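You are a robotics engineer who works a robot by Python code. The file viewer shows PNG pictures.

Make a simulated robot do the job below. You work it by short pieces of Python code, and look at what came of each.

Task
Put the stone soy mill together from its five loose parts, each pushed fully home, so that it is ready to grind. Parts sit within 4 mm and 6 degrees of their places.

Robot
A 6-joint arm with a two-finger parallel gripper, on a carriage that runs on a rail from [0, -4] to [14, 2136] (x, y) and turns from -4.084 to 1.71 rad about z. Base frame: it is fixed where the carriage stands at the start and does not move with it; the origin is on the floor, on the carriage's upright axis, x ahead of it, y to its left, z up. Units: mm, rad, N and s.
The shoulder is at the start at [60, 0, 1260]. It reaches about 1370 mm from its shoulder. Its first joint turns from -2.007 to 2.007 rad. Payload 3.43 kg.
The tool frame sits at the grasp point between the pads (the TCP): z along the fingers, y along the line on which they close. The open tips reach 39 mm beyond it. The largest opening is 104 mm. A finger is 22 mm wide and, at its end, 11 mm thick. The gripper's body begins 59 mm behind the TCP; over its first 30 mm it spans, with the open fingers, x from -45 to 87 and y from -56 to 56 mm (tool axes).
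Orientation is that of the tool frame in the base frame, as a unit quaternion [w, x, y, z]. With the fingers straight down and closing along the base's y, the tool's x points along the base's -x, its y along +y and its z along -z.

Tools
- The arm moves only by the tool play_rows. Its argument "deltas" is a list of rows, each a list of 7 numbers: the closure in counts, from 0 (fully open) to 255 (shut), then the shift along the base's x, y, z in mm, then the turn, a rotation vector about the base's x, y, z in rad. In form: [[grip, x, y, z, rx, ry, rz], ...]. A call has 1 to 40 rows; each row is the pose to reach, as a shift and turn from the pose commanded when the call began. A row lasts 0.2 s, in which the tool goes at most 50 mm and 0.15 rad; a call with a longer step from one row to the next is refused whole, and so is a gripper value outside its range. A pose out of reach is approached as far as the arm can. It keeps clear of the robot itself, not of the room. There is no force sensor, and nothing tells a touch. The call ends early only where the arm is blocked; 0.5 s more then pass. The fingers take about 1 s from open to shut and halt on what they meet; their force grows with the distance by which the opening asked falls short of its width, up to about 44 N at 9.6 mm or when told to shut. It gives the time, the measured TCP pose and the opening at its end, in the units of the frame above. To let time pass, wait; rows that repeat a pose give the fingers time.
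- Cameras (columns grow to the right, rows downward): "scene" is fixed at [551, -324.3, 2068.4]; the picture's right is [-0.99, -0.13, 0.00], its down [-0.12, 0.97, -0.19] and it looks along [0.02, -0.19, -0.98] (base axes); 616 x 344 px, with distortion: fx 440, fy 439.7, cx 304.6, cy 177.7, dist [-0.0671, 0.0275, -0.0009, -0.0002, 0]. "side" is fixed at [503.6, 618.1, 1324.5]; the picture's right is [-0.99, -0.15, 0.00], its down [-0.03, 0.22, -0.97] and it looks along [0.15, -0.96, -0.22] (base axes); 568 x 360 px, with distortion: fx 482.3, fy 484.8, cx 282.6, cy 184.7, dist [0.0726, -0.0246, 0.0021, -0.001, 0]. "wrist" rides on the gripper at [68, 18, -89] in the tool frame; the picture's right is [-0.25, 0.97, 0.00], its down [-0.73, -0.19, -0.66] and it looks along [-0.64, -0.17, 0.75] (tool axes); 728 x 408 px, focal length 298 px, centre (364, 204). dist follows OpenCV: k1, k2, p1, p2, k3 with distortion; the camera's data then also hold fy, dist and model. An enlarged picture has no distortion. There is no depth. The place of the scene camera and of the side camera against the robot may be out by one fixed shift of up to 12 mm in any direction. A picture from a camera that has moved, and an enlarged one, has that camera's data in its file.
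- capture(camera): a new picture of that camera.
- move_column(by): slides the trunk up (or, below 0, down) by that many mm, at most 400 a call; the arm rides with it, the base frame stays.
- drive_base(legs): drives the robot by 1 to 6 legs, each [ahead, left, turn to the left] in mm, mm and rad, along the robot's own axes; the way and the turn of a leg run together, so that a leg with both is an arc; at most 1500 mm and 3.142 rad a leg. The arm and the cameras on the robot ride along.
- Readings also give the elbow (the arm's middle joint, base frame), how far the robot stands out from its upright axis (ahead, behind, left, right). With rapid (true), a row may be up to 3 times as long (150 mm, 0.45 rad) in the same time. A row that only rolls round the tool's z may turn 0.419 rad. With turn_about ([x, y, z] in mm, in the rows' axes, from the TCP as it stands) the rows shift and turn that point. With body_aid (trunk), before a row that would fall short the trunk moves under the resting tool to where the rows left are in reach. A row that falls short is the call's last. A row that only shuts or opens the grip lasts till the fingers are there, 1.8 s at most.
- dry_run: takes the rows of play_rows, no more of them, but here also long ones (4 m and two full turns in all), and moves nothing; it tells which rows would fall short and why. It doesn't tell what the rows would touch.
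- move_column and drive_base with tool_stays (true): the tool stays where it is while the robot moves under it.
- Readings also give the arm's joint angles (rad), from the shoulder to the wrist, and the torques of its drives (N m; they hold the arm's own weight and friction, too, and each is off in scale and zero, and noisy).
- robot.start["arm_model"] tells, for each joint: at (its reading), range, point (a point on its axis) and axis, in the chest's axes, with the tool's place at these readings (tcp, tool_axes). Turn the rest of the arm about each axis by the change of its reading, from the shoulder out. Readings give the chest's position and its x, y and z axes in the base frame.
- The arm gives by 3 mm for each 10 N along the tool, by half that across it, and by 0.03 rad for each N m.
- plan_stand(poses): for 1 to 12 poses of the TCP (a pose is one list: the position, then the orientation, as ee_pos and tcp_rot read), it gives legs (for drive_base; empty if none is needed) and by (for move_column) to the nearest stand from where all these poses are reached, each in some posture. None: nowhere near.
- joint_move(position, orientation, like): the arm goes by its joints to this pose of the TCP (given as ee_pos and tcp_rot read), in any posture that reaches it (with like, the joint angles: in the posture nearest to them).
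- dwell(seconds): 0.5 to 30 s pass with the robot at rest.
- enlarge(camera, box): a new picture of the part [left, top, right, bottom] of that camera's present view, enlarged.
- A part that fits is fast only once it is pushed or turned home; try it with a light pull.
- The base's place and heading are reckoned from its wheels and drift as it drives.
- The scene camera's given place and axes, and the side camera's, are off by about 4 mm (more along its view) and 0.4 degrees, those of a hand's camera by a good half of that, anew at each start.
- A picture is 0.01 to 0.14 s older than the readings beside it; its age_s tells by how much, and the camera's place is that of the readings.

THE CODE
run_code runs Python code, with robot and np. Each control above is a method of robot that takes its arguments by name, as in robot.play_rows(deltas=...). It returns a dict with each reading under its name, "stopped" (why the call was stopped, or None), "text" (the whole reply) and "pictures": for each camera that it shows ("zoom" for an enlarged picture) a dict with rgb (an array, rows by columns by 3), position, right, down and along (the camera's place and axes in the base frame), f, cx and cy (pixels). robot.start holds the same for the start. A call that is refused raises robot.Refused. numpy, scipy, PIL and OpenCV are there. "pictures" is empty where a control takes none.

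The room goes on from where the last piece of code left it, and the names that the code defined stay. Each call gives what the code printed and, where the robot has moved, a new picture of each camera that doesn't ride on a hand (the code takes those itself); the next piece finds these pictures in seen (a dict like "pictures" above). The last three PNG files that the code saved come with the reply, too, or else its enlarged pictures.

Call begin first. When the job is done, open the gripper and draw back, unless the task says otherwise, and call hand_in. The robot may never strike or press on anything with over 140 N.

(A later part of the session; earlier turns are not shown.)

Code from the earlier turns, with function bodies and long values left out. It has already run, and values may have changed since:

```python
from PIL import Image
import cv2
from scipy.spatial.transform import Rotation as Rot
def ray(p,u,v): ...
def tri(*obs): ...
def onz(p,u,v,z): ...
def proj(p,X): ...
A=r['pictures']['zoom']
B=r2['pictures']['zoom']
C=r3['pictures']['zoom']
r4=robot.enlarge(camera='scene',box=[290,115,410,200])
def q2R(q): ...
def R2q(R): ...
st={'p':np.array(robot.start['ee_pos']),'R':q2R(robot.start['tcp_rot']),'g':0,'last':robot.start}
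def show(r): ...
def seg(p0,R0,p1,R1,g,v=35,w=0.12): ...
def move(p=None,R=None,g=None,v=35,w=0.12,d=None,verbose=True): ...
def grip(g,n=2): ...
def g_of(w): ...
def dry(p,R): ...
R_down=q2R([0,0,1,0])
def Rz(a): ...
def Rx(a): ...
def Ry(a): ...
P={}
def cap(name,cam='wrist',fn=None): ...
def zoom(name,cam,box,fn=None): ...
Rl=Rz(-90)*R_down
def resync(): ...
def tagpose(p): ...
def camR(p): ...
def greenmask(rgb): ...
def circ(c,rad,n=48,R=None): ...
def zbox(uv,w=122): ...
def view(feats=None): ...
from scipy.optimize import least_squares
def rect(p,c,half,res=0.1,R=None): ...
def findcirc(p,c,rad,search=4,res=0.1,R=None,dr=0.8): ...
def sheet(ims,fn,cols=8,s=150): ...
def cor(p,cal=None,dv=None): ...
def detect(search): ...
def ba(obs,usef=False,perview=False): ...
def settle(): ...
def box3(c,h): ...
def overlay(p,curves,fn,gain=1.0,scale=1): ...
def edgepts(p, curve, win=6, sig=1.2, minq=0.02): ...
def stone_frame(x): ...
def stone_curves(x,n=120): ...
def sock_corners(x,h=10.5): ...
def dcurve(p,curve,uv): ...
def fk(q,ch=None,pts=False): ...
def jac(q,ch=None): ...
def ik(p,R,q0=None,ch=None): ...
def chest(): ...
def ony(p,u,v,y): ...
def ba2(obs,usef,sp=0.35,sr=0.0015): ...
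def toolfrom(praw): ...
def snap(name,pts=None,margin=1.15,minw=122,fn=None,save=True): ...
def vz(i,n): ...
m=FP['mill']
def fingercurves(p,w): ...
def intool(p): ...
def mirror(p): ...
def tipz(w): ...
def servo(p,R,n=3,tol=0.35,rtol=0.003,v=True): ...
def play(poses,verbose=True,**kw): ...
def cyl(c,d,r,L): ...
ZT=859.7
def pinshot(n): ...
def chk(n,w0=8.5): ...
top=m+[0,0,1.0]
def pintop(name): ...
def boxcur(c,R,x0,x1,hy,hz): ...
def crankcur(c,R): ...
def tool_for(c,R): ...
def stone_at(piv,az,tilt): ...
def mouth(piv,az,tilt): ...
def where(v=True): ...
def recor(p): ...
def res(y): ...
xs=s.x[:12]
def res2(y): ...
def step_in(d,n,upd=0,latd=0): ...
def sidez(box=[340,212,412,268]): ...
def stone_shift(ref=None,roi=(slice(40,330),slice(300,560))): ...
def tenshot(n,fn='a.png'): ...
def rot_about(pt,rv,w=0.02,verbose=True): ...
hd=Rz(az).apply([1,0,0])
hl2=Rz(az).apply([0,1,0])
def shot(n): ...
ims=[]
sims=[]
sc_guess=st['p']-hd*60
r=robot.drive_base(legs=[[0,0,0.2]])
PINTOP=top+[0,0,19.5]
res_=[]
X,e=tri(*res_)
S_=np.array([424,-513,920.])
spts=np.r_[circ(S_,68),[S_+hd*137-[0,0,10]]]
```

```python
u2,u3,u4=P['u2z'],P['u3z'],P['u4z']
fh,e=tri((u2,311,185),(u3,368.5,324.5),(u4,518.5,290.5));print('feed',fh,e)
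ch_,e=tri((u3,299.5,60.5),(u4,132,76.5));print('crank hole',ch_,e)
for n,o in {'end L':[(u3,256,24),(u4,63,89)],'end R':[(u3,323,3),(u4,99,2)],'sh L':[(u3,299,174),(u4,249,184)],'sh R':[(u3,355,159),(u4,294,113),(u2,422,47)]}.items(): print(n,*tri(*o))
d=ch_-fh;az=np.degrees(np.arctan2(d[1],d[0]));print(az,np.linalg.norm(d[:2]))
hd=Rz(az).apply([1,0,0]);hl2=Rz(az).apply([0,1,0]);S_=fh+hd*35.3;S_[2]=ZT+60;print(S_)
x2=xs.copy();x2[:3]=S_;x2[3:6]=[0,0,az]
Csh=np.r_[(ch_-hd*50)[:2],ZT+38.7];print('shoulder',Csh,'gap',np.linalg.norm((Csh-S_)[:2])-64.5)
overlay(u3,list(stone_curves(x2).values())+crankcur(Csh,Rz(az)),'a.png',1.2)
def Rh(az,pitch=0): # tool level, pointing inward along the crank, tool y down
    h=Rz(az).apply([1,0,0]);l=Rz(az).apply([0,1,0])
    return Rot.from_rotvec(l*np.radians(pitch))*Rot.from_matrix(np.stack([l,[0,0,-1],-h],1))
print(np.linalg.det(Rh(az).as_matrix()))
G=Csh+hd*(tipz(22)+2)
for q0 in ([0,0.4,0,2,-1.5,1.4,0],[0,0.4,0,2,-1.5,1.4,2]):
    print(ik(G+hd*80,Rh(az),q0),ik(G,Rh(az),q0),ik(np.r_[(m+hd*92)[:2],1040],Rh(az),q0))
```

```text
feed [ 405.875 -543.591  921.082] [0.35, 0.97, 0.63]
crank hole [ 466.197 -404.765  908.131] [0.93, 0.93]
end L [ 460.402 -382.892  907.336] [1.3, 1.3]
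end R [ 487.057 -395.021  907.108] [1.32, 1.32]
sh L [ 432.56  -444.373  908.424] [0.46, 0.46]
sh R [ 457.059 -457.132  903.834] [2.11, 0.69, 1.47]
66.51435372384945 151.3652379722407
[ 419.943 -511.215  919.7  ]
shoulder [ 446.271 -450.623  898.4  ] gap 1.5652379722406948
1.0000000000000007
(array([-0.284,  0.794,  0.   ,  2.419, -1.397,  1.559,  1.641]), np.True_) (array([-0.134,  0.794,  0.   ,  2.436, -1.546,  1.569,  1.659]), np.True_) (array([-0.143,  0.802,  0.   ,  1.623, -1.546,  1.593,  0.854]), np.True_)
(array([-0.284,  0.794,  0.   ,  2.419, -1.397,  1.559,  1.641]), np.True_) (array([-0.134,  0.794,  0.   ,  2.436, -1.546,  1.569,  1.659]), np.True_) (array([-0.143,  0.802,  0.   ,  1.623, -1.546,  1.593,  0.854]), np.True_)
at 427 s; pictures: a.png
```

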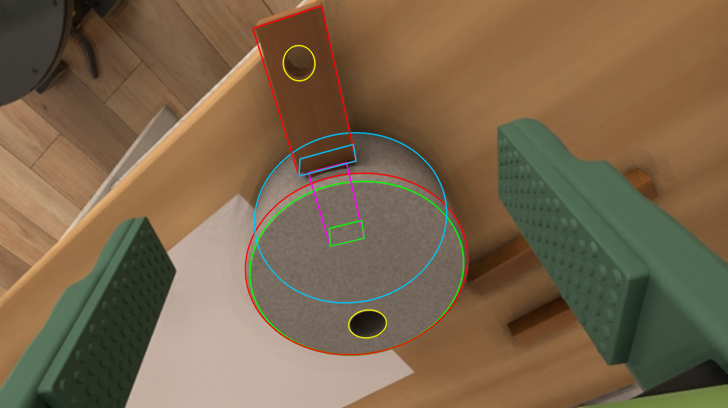

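```python
G=np.r_[Csh[:2],897.6]+hd*(tipz(22)+2)
RH=Rh(az)
dry(G+hd*85+[0,0,140],RH)
move(G+hd*85+[0,0,140],RH,g=g_of(34),v=25,w=0.09)
move(G+hd*85,RH,v=20);settle();where()
p=snap('v0',np.r_[circ(S_,66),circ(S_-[0,0,60],66),st['p']+st['R'].apply(box3([0,0,25],[12,25,5]))],save=False)
overlay(p,list(stone_curves(x2).values())+crankcur(Csh,Rz(az)),'a.png',1.2)
zoom('sd','side',[290,215,440,320],'b.png');
```

```text
every row is in reach
t 433.4 pos [491.4, -346.9, 1036.6] err [ 0.289  0.528 -1.   ] rerr [ 0.    -0.    -0.003] w 34.1 stop None
   q [-0.293, 0.543, 0.0, 2.388, -1.389, 1.611, 1.363] tau [2.72, -43.47, -1.74, -3.41, 0.42, 1.63, 0.32]
t 435.6 pos [491.8, -347.1, 897.3] err [ 0.689  0.328 -0.3  ] rerr [-0.003 -0.001 -0.002] w 34.1 stop None
   q [-0.293, 0.796, 0.0, 2.416, -1.386, 1.559, 1.642] tau [2.33, -51.54, -1.65, 1.45, 0.71, 1.56, 0.38]
cam-tool [ 492.644 -347.155  898.035] ee [491.7, -347.0, 897.6] cmd [ 491.111 -347.428  897.6  ] rerr(mrad) [-0.503 -1.642 -2.163]
at 436 s; pictures: scene, side, a.png, b.png
```

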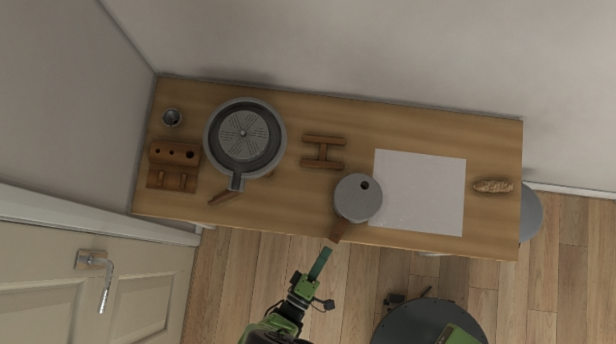

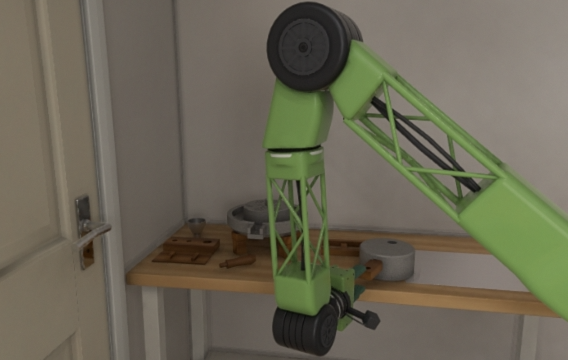

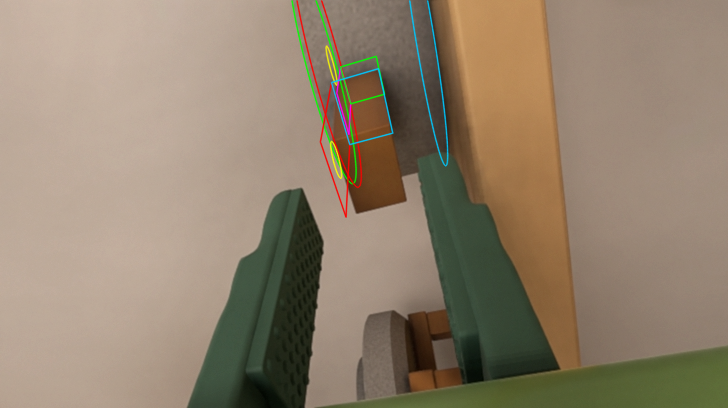

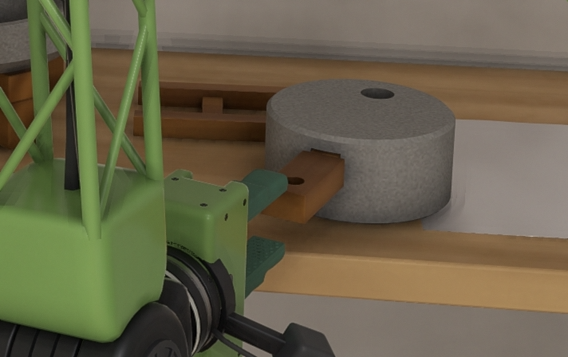

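```python
G[2]=896.8
move(G+hd*30,RH,v=12,verbose=False);move(G+hd*2,RH,v=6);settle();where()
p=snap('v1',np.r_[circ(S_,66),circ(S_-[0,0,60],66),st['p']+st['R'].apply(box3([0,0,-30],[12,25,5]))],save=False)
overlay(p,list(stone_curves(x2).values())+crankcur(Csh,Rz(az)),'a.png',1.2)
zoom('sd','side',[335,230,425,300],'b.png');zoom('sc','scene',[300,165,400,275],'c.png');
```

```text
t 439.5 pos [458.3, -423.2, 897.1] err [0.266 0.352 0.3  ] rerr [-0.002 -0.001 -0.002] w 34.1 stop None
   q [-0.138, 0.798, 0.0, 2.436, -1.539, 1.567, 1.665] tau [1.92, -50.89, -1.21, 1.59, 0.81, 1.78, 0.31]
cam-tool [ 458.17  -423.873  896.785] ee [458.1, -423.1, 897.2] cmd [ 458.034 -423.552  896.8  ] rerr(mrad) [-2.213 -0.276 -3.978]
at 440 s; pictures: scene, side, a.png, b.png, c.png
```

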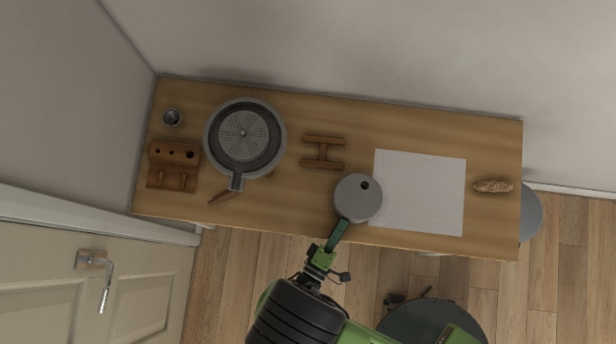

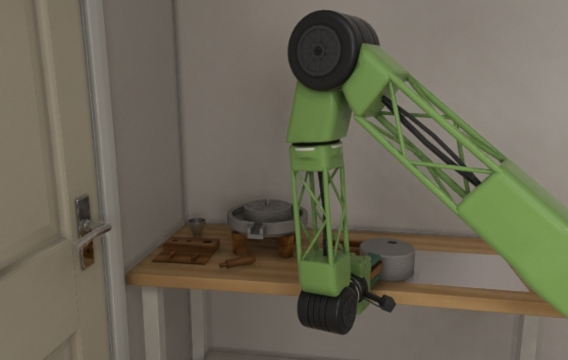

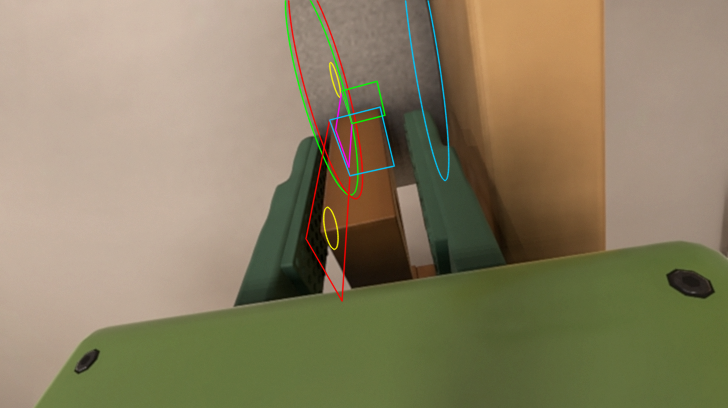

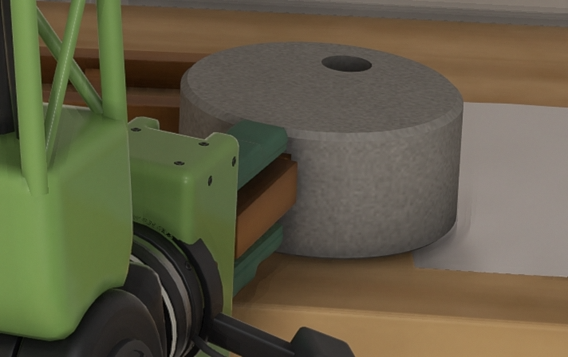

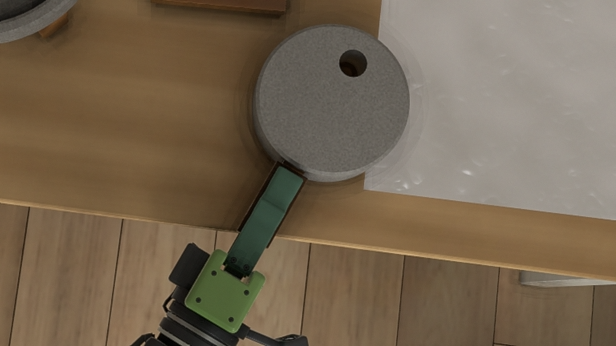

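```python
move(G,RH,v=3,verbose=False)
grip(g_of(24),2);grip(255,3);settle();where()
ims=[];sims=[]
def hshot(n):
    settle();p=snap(n,st['p']+st['R'].apply(box3([0,10,60],[60,45,35])),save=False);ims.append(np.clip(p['rgb']*1.3,0,255).astype(np.uint8));sims.append(sidez([335,220,435,295]));return p
hshot('w0')
for i,dz in enumerate((5,5,6)):
    move(d=[0,0,dz],v=2);hshot(f'w{i+1}')
def grid(L,fn): Image.fromarray(np.vstack([np.hstack((L+[L[0]*0]*3)[:2]),np.hstack((L+[L[0]*0]*3)[2:4])]) if len(L)>2 else np.hstack(L)).save(fn)
grid(ims,'a.png');grid(sims,'b.png')
```

```text
t 441.2 pos [456.0, -425.3, 896.8] err [-1.237  0.086  0.   ] rerr [-0.002 -0.001 -0.002] w 24.4 stop None
   q [-0.134, 0.798, 0.0, 2.436, -1.543, 1.569, 1.665] tau [3.31, -50.58, -1.56, 1.92, 0.89, 1.61, 0.31]
t 442.4 pos [457.0, -425.1, 897.9] err [-0.237  0.286  1.1  ] rerr [-0.008  0.002 -0.003] w 20.2 stop None
   q [-0.133, 0.799, 0.0, 2.436, -1.543, 1.576, 1.665] tau [1.34, -48.13, -1.78, 1.11, 0.63, 0.37, 0.36]
cam-tool [ 458.389 -426.272  898.054] ee [457.1, -425.0, 897.9] cmd [ 457.237 -425.386  896.8  ] rerr(mrad) [-7.616  0.516 -3.936]
t 444.7 pos [456.3, -425.1, 900.0] err [-0.937  0.286 -1.8  ] rerr [ 0.005 -0.003 -0.002] w 20.2 stop None
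   q [-0.134, 0.787, 0.0, 2.436, -1.543, 1.56, 1.655] tau [2.39, -54.33, -1.24, 1.64, 0.92, 3.46, 0.21]
t 446.4 pos [456.8, -425.6, 904.7] err [-0.437 -0.214 -2.1  ] rerr [ 0.02  -0.01  -0.003] w 20.4 stop None
   q [-0.134, 0.775, 0.0, 2.438, -1.545, 1.548, 1.642] tau [1.52, -57.78, -1.19, 1.25, 1.01, 5.25, 0.26]
t 448.0 pos [457.9, -425.9, 909.8] err [ 0.663 -0.514 -3.   ] rerr [ 0.032 -0.014 -0.002] w 20.4 stop None
   q [-0.134, 0.759, 0.0, 2.438, -1.546, 1.536, 1.627] tau [2.09, -58.14, -2.12, 2.2, 0.89, 6.15, 0.34]
at 449 s; pictures: scene, side, a.png, b.png
```

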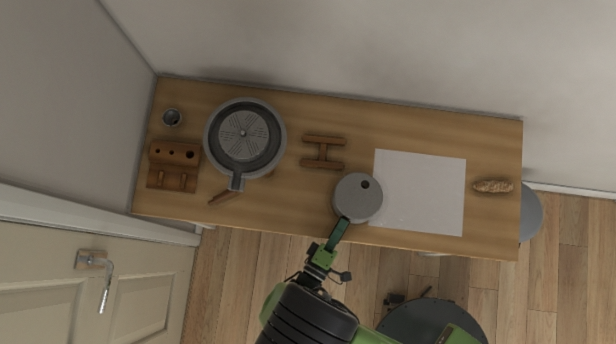

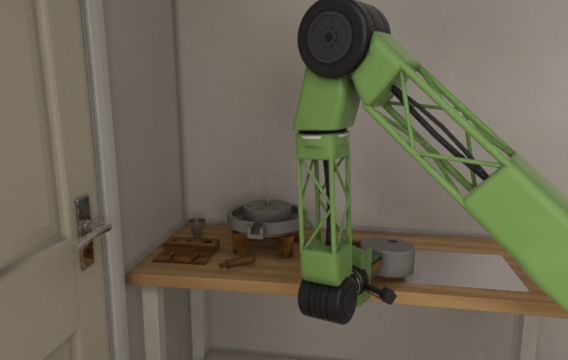

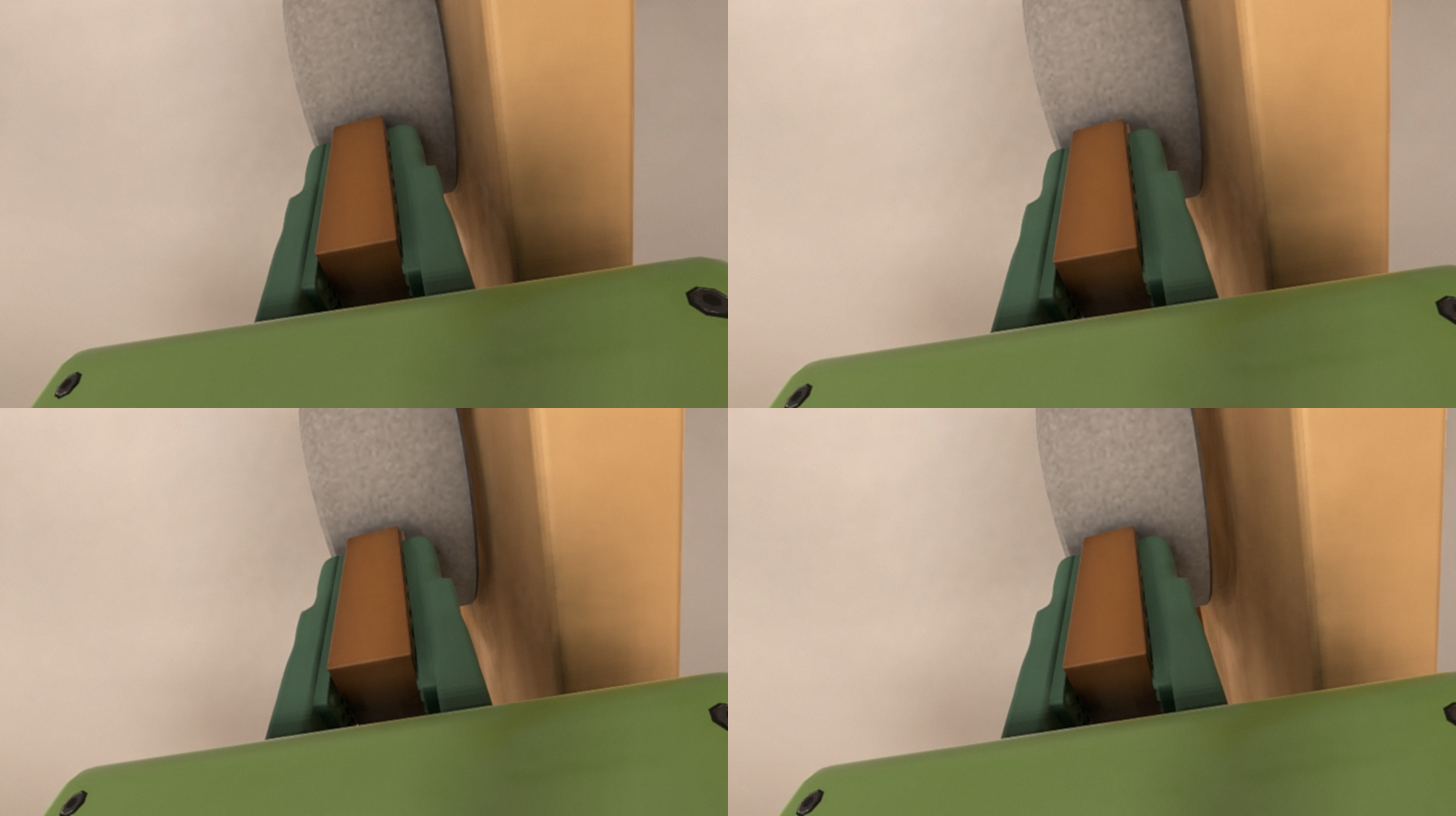

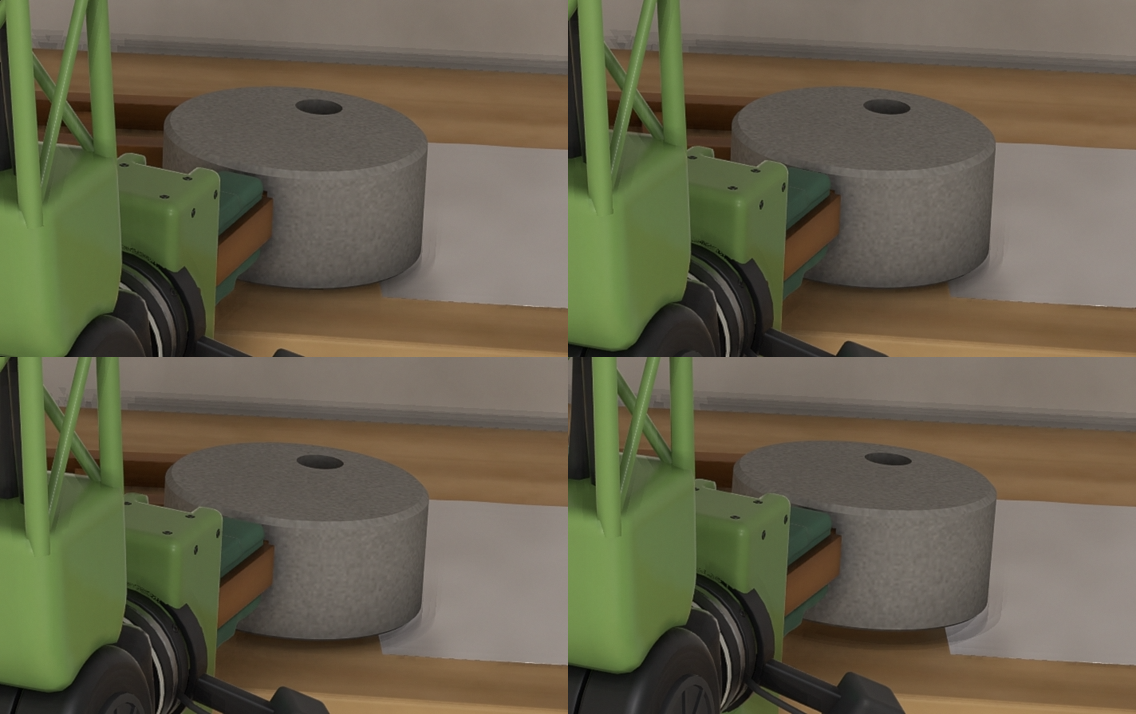

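```python
ims=[];sims=[]
rot_about(st['p'].copy(),hl2*0.04,0.008);hshot('w4')
rot_about(st['p'].copy(),hl2*0.03,0.008);hshot('w5')
st['last']=robot.dwell(seconds=6);hshot('w6');show(st['last'])
grid(ims,'a.png');grid(sims,'b.png');zoom('sc','scene',[310,160,410,240],'c.png');
```

```text
t 449.8 pos [458.4, -425.5, 909.3] err [ 1.163 -0.114 -3.5  ] rerr [ 0.054 -0.025 -0.   ] w 20.9 stop None
   q [-0.136, 0.768, 0.0, 2.438, -1.546, 1.553, 1.637] tau [2.36, -59.91, -1.3, 1.25, 1.07, 7.57, 0.34]
t 451.6 pos [457.7, -424.6, 908.9] err [ 0.463  0.786 -3.9  ] rerr [ 0.054 -0.027  0.004] w 20.9 stop None
   q [-0.136, 0.778, 0.0, 2.442, -1.546, 1.58, 1.651] tau [2.33, -59.12, -2.02, 0.14, 1.23, 7.61, 0.24]
t 458.6 pos [457.9, -424.6, 908.8] err [ 0.663  0.786 -4.   ] rerr [ 0.054 -0.027  0.004] w 20.9 stop None
   q [-0.136, 0.778, 0.0, 2.44, -1.546, 1.58, 1.651] tau [1.2, -60.19, -1.2, 0.54, 1.2, 7.69, 0.26]
at 459 s; pictures: scene, side, a.png, b.png, c.png
```

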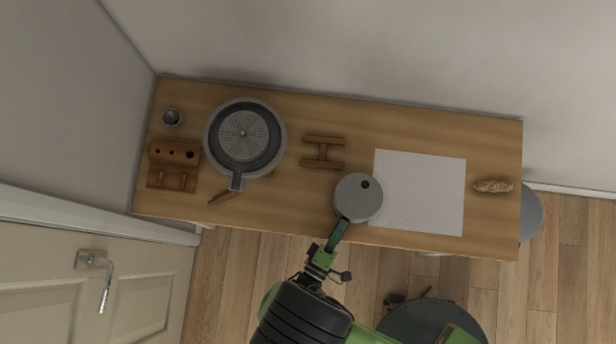

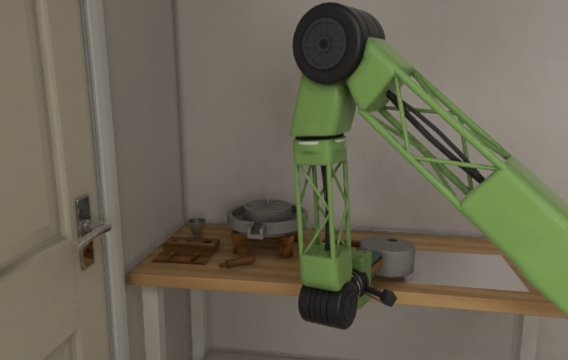

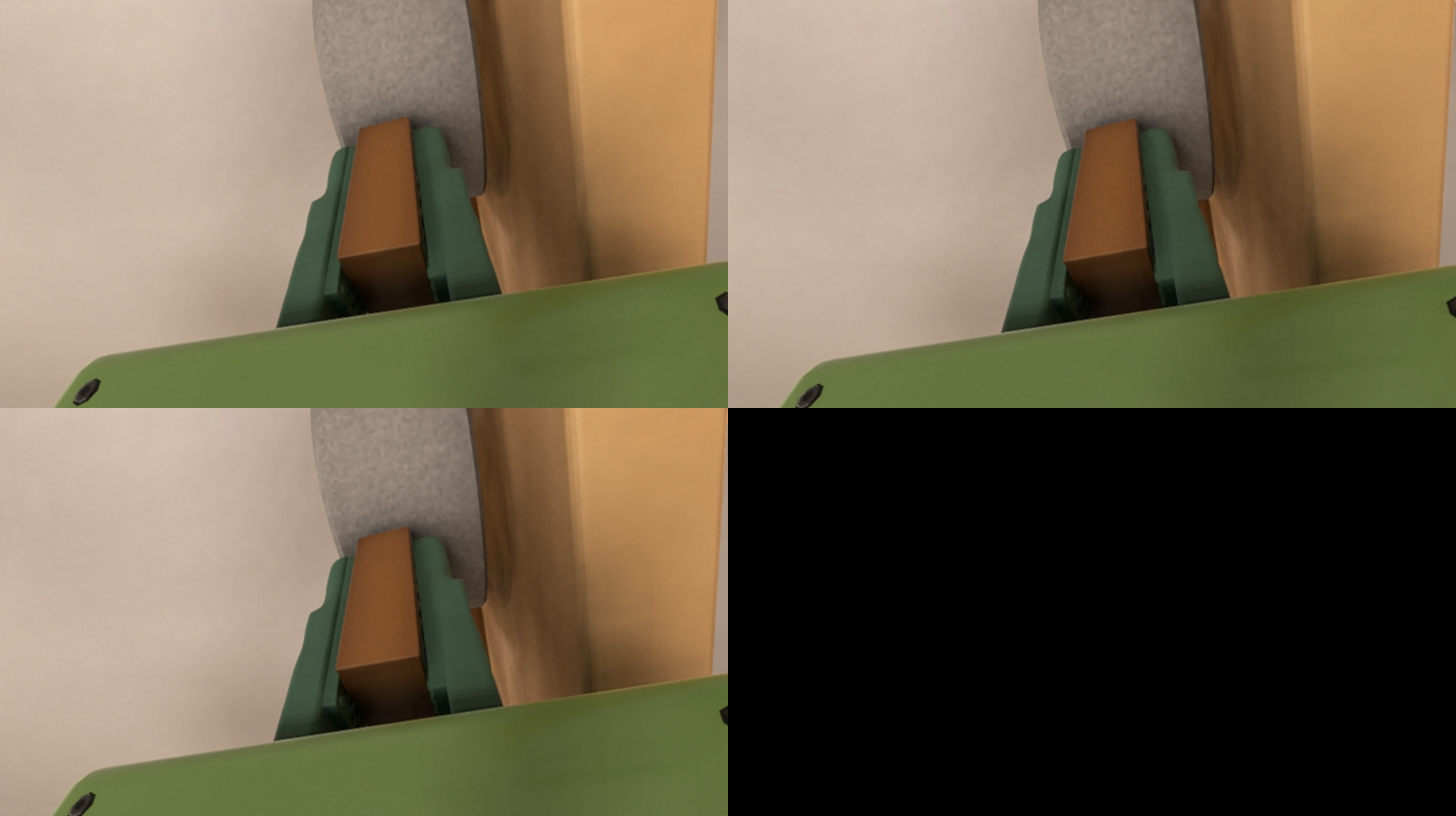

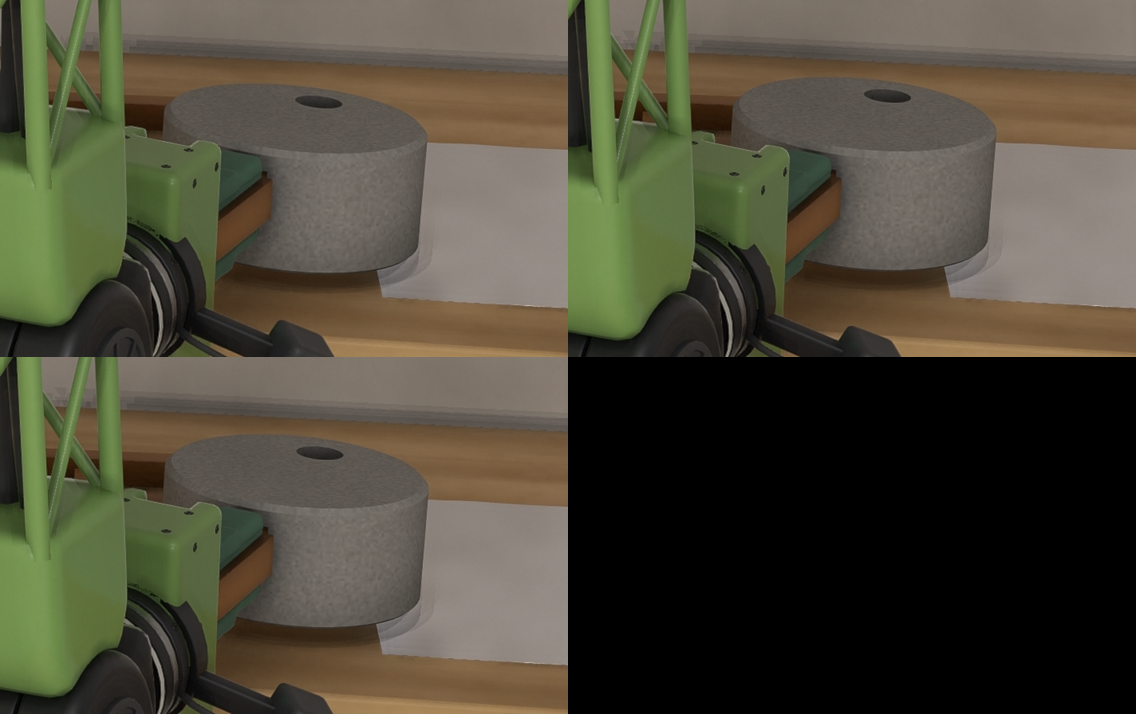

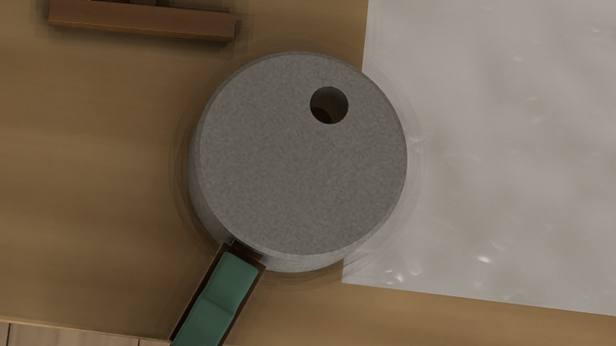

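```python
ims=[];sims=[]
def hshot(n,box=None):
    settle();p=snap(n,st['p']+st['R'].apply(box3([0,10,60],[60,45,35])),save=False);ims.append(np.clip(p['rgb']*1.3,0,255).astype(np.uint8))
    if box: sims.append(sidez(box))
    assert 19<st['last']['width']<23;return p
rot_about(st['p'].copy(),hl2*0.055,0.008);hshot('w7',[335,215,435,290])
move(d=[0,0,50],v=6);hshot('w8',[335,195,435,270])
move([st['p'][0],st['p'][1],1058],v=8);hshot('w9',[335,155,435,230])
grid(ims,'a.png');grid(sims,'b.png')
```

```text
t 460.6 pos [458.2, -425.0, 908.5] err [ 0.963  0.386 -4.3  ] rerr [ 0.05  -0.022  0.005] w 20.9 stop None
   q [-0.134, 0.803, 0.0, 2.44, -1.543, 1.639, 1.672] tau [2.1, -61.26, -2.31, 1.42, 1.43, 7.67, 0.37]
t 464.4 pos [456.7, -426.7, 962.4] err [-0.537 -1.314 -0.4  ] rerr [ 0.002  0.001 -0.   ] w 20.9 stop None
   q [-0.131, 0.721, 0.0, 2.44, -1.546, 1.693, 1.592] tau [1.4, -59.99, -1.68, -0.14, 0.77, 7.63, 0.39]
t 468.2 pos [456.9, -425.6, 1058.1] err [-0.337 -0.214  0.1  ] rerr [ 0.002  0.001 -0.   ] w 20.9 stop None
   q [-0.131, 0.548, 0.0, 2.41, -1.573, 1.695, 1.388] tau [2.75, -52.87, -1.62, -5.14, -0.82, 7.49, 0.45]
at 469 s; pictures: scene, side, a.png, b.png
```

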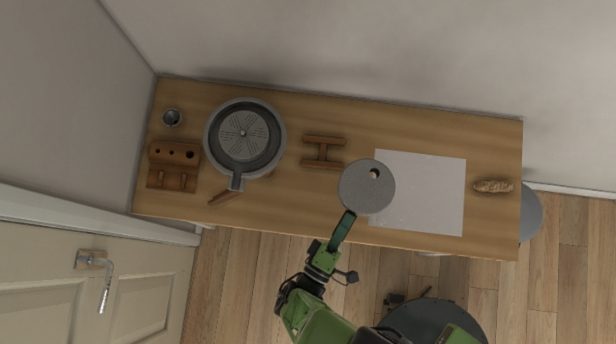

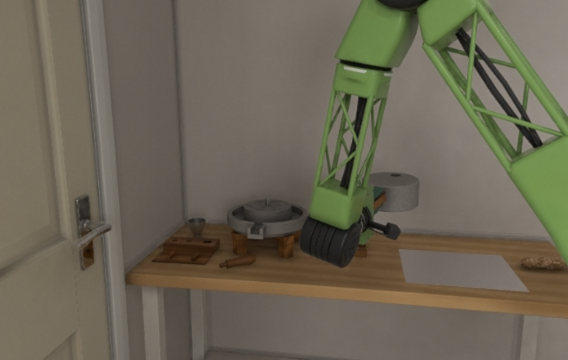

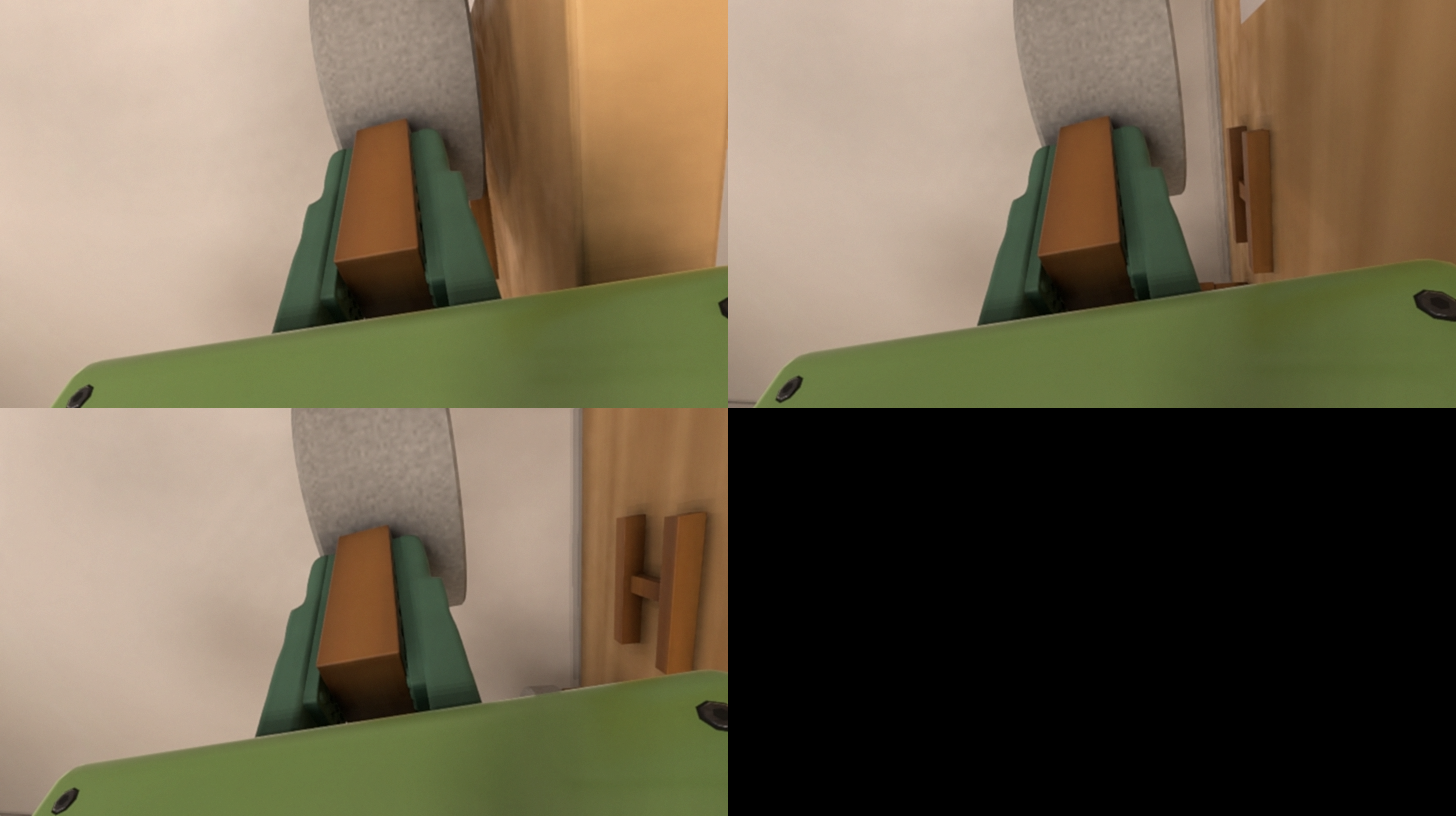

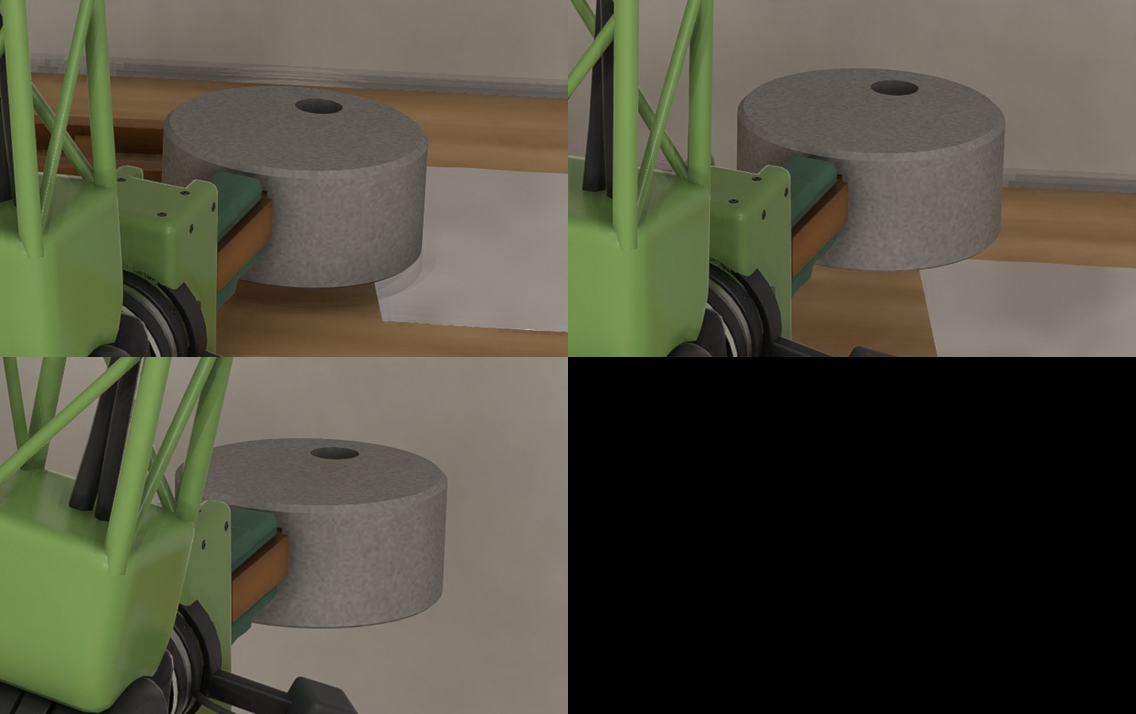

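```python
ims=[];sims=[]
PIN=np.array([734.05,-629.05,997.4])
T0=np.r_[(PIN+hd*92)[:2],1058]
move((st['p']+T0)/2,v=10);assert 19<st['last']['width']<23
move(T0,v=10);hshot('x0')
rot_about(st['p'].copy(),-hl2*0.068,0.008);hshot('x1')
snap('x1w',st['p']+st['R'].apply(box3([0,35,70],[60,55,35])),fn='a.png')
zoom('sd','side',[220,150,320,240],'b.png');zoom('sc','scene',[190,85,300,185],'c.png');
```

```text
t 472.9 pos [612.9, -485.6, 1056.6] err [-1.075 -0.571 -1.4  ] rerr [ 0.    -0.001  0.   ] w 20.9 stop None
   q [-0.136, 0.656, 0.0, 2.046, -1.599, 1.695, 1.129] tau [1.64, -65.35, -1.31, -10.17, -2.62, 7.03, 0.42]
t 477.1 pos [770.5, -544.2, 1056.3] err [-0.214  0.471 -1.7  ] rerr [ 0.002  0.001 -0.   ] w 20.9 stop None
   q [-0.141, 0.81, 0.0, 1.632, -1.625, 1.686, 0.867] tau [2.14, -80.6, -1.37, -16.12, -4.38, 5.96, 0.43]
t 479.7 pos [769.4, -543.6, 1056.4] err [-1.314  1.071 -1.6  ] rerr [-0.006  0.004  0.005] w 20.9 stop None
   q [-0.143, 0.794, 0.0, 1.63, -1.59, 1.637, 0.852] tau [3.16, -77.78, -2.03, -15.71, -4.3, 5.67, 0.33]
at 480 s; pictures: scene, side, a.png, b.png, c.png
```

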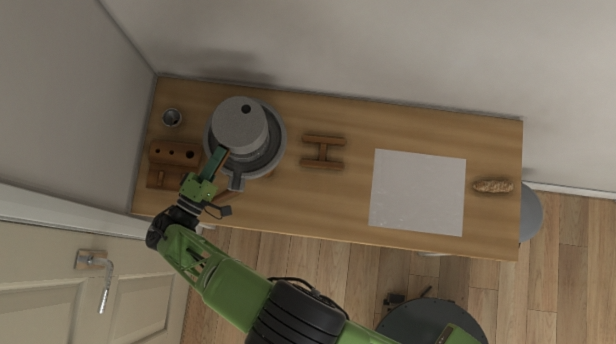

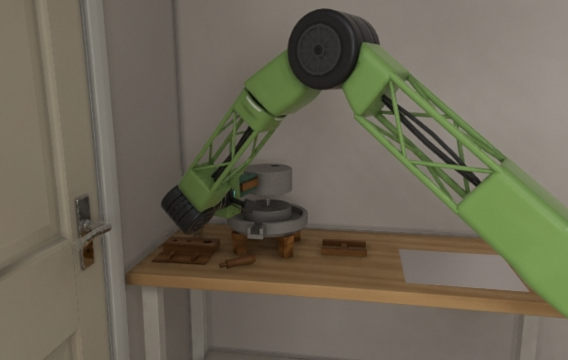

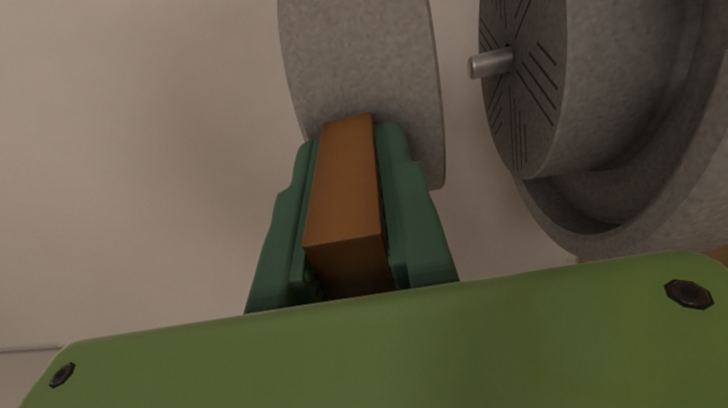

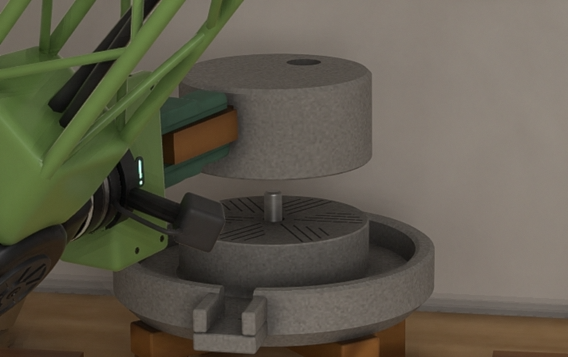

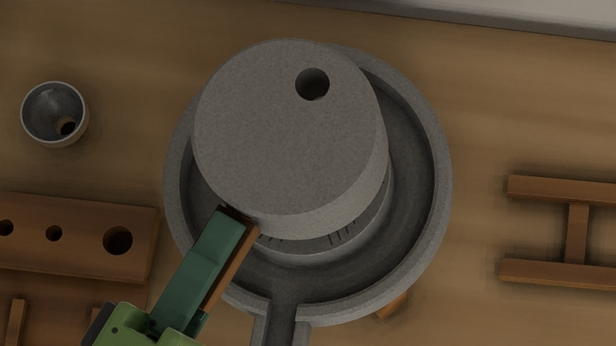

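```python
KP=[([734.07,-629.1,977.9],(377,119),(402,77)),([865.0,-433.2,899.9],(248,292),(185,238)),([817.7,-453.9,953.5],(283,272),(251,166)),([974.6,-505.5,891.8],(165,218),(84,206)),([982.8,-580.3,882],(172,157),(109,187)),([891.06,-580.6,882],(250,165),(211,192))]
feed0=stone_curves(xs)['feed'][:-1].mean(0)
def fixcal(items):
    def r_(y):
        return np.r_[np.concatenate([(proj(cor(p,np.r_[y,0]),np.array(X,float))[0]-uv)*1200/p['f']/0.6 for p,X,uv in items]),y[:3]/10,y[3:]/0.01]
    s=least_squares(r_,np.zeros(6));print(s.x,s.fun[:-6]*0.6);return np.r_[s.x,0]
CS=fixcal([(A,X,a) for X,a,b in KP]+[(r4['pictures']['zoom'],feed0,(389.5,180))])
CD=fixcal([(B,X,b) for X,a,b in KP]+[(C,feed0,(404,153))])
def fz(cam,box):
    p=robot.enlarge(camera=cam,box=box)['pictures']['zoom'];return cor(p,CS if cam=='scene' else CD)
def arcs(p,c,R,rad,z,side,n=90,lim=0.15):
    X=circ(np.array(c)+R.apply([0,0,z]),rad,n,R);N=(X-X.mean(0))/rad;v=p['position']-X;u=R.apply([0,0,1]);v=v-np.outer(v@u,u);v/=np.linalg.norm(v,axis=1)[:,None]
    d=(N*v).sum(1);k=np.where(d>lim if side>0 else d<-lim if side<0 else d>-2)[0];return k
def runner_guess():
    tp,tR=where(False);Rs=tR*RUN_R;return tp+tR.apply(RUN_c),Rs
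# stone frame: origin bottom centre, x toward crank, z up
RUN_R=Rh(0).inv()*Ry(-3.0);RUN_c=Rh(0).inv().apply([-27.5,0,0])+RUN_R.apply([-66,0,-38.7])
cb,Rs=runner_guess();print(cb,np.degrees((Rs*Rz(az).inv()).as_rotvec()))
def runcur(cb,Rs): return [circ(cb+Rs.apply([0,0,60]),61.55,90,Rs),circ(cb+Rs.apply([0,0,57.05]),64.5,90,Rs),circ(cb+Rs.apply([0,0,1.5]),64.5,90,Rs),circ(cb+Rs.apply([-35.27,0,60]),11.85,40,Rs)]
def bedcur(): return [circ(top-[0,0,1],64.5,90),circ(PIN,4.5)]
def three(n):
    w=snap(n,st['p']+st['R'].apply(box3([-5,35,75],[40,55,25])),save=False);return w,fz('side',[235,155,300,228]),fz('scene',[200,92,280,165])
W3=three('x2')
for p,f in zip(W3,('a.png','b.png','c.png')): overlay(p,runcur(cb,Rs)+bedcur(),f,1.3,1.5)
```

```text
[ -1.216 -15.241  -0.431  -0.014   0.012   0.008] [ 1.502  0.097 -0.48  -0.975 -1.563 -0.166  0.266  0.696  0.397 -0.046 -0.136  0.894  0.035 -0.507]
[  2.279 -10.138   0.263  -0.006   0.002   0.001] [-0.91  -0.171  0.145 -0.134 -0.038 -0.745  0.336  0.674 -0.089 -0.158  0.211  0.153  0.309  0.404]
[ 731.877 -629.727 1021.015] [-0.595  0.405  0.203]
at 480 s; pictures: a.png, b.png, c.png
```

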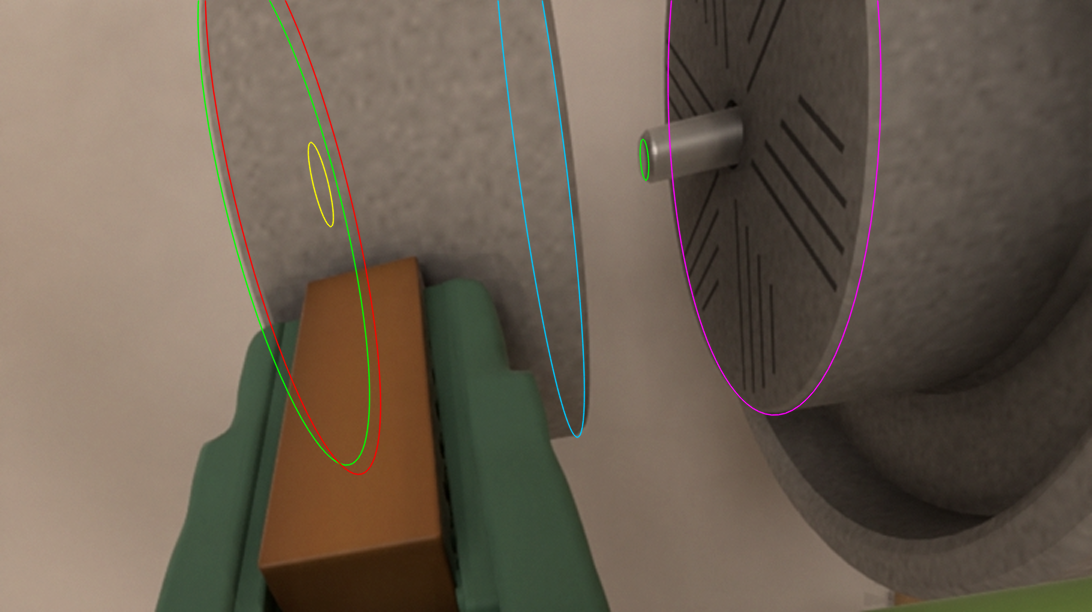

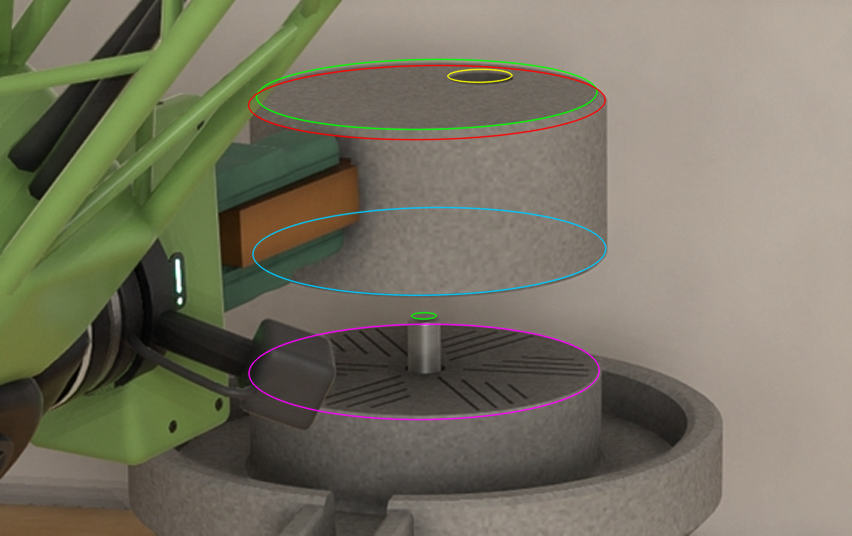

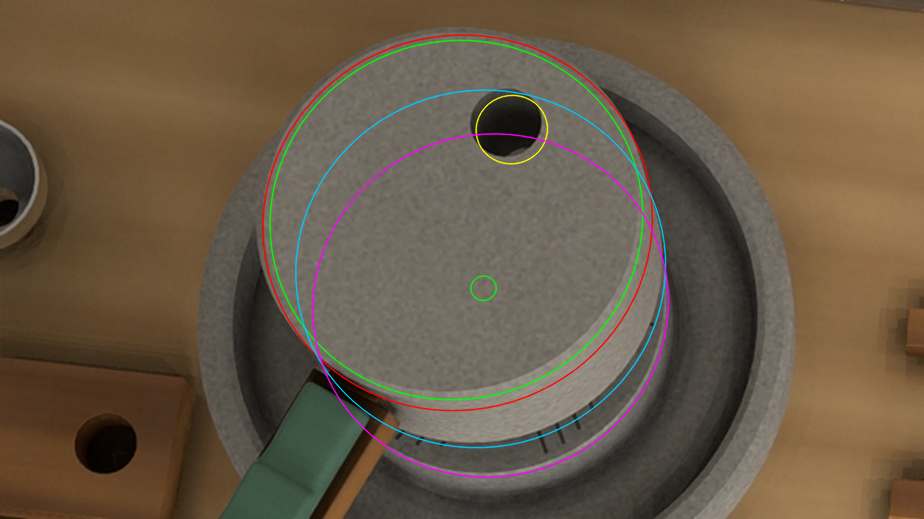

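```python
move(d=[2.0,1.2,-17],v=4);settle()
def fitrun(W3,cb,Rs,verbose=True):
    # unknown: runner shift(3), tilt(2); per-camera shift(3 each); bed radius
    def model(y):
        R=Rot.from_rotvec([y[3],y[4],y[5]])*Rs;c=cb+y[:3];cams=[]
        for i,p in enumerate(W3):
            q=dict(p);q['position']=p['position']+y[6+3*i:9+3*i];cams.append(q)
        rb=64.5+y[15];n=120
        cur=dict(top=circ(c+R.apply([0,0,60]),61.55,n,R),sh=circ(c+R.apply([0,0,57.05]),64.5,n,R),bot=circ(c+R.apply([0,0,1.5+y[16]]),64.5,n,R),feed=circ(c+R.apply([-35.27,0,60]),11.85,40,R),bed=circ(top,rb-1.5,n),bedsh=circ(top-[0,0,1.5],rb,n))
        sil={}
        for i,q in enumerate(cams):
            for nm,cc,RR,rad,z0,z1 in(('r',c,R,64.5,6,52),('b',top,Rz(0),rb,-18,-4),('p',top,Rz(0),6,3,10)):
                v=RR.inv().apply(q['position']-cc);d=np.hypot(v[0],v[1]);a0=np.arctan2(v[1],v[0]);da=np.arccos(rad/d)
                for sg in(-1,1):
                    a=a0+sg*da;sil[(i,nm,sg)]=cc+RR.apply([[rad*np.cos(a),rad*np.sin(a),z] for z in np.linspace(z0,z1,12)])
        return cams,cur,sil,c,R
    y=np.zeros(17)
    for win in (7,4,3):
        cams,cur,sil,c,R=model(y);E=[]
        def add(i,key,X,idx=None):
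            p=cams[i];g=p['rgb'].astype(int);bad=cv2.dilate((((g[...,1]>g[...,0]+4))|(g[...,0]>g[...,2]*1.75)).astype(np.uint8),np.ones((13,13),np.uint8))
            for k,uv,nn in edgepts(p,X,win,1.0,0.018):
                if (idx is None or k in idx) and not bad[int(uv[1]),int(uv[0])]: E.append((i,key,k,uv,nn))
        near=lambda i,cc,RR,s,l=0.15:set(arcs(cams[i],cc,RR,64.5,0,s,120,l).tolist())
        add(0,'sh',cur['sh'],near(0,c,R,1));add(0,'bot',cur['bot'],near(0,c,R,1));add(0,'bed',cur['bed'],near(0,top,Rz(0),1))
        add(1,'top',cur['top'],near(1,c,R,-1,0.3));add(1,'bot',cur['bot'],near(1,c,R,1));add(1,'bed',cur['bed'],near(1,top,Rz(0),1,0.3));add(1,'feed',cur['feed'])
        add(2,'feed',cur['feed']);add(2,'top',cur['top'],near(2,c,R,1,0.6));add(2,'bot',cur['bot'],near(2,c,R,1,0.3));add(2,'sh',cur['sh'],near(2,c,R,-1,0.0));add(2,'bed',cur['bed'],near(2,top,Rz(0),1,0.6))
        for key in sil:
            if key[0]<2: add(key[0],key,sil[key])
        def r_(y):
            cams,cur,sil,c,R=model(y);pr={}
            out=[]
            for i,key,k,uv,nn in E:
                if (i,key) not in pr: pr[(i,key)]=proj(cams[i],cur[key] if isinstance(key,str) else sil[key])
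                out.append((pr[(i,key)][k]-uv)@nn/1.5)
            return np.r_[out,y[:3]/3,y[3:6]/0.02,y[6:15]/1.5,y[15]/0.5,y[16]/0.7]
        s=least_squares(r_,y,loss='cauchy',f_scale=1.0);y=s.x
    cams,cur,sil,c,R=model(y)
    if verbose: print('runner bottom',c,'off',c-PIN,'tilt',np.degrees((R*Rz(az).inv()).as_rotvec()),'cam',y[6:15].round(1),y[15:],'n',len(E),'med',np.median(np.abs(s.fun[:len(E)]))*1.5)
    for i,f in enumerate(('a.png','b.png','c.png')):
        q=dict(cams[i]);I=q['rgb'].copy()
        for e in E:
            if e[0]==i: cv2.circle(I,tuple(int(t) for t in e[3]),1,(255,255,255),-1)
        q['rgb']=I;overlay(q,[cur[k] for k in('top','sh','bot','feed','bed')],f,1.3,1.3)
    return c,R
cb,Rs=runner_guess();print('guess',cb,np.degrees((Rs*Rz(az).inv()).as_rotvec()))
W3=three('x3');c,R=fitrun(W3,cb,Rs)
```

```text
t 482.0 pos [771.7, -542.5, 1040.7] err [-1.014  0.971 -0.3  ] rerr [-0.007  0.006  0.004] w 20.9 stop None
   q [-0.145, 0.813, 0.0, 1.634, -1.588, 1.641, 0.873] tau [2.03, -78.61, -2.05, -15.81, -4.32, 5.82, 0.36]
guess [ 734.956 -629.022 1005.652] [-0.582  0.288  0.188]
runner bottom [ 734.322 -630.142 1003.541] off [ 0.272 -1.092  6.141] tilt [0.449 0.541 0.97 ] cam [-0.6 -1.9 -2.1  0.6  0.1  0.  -1.5  0.4  2.9] [ 0.018 -1.585] n 482 med 0.45349415677198435
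at 483 s; pictures: scene, side, a.png, b.png, c.png
```

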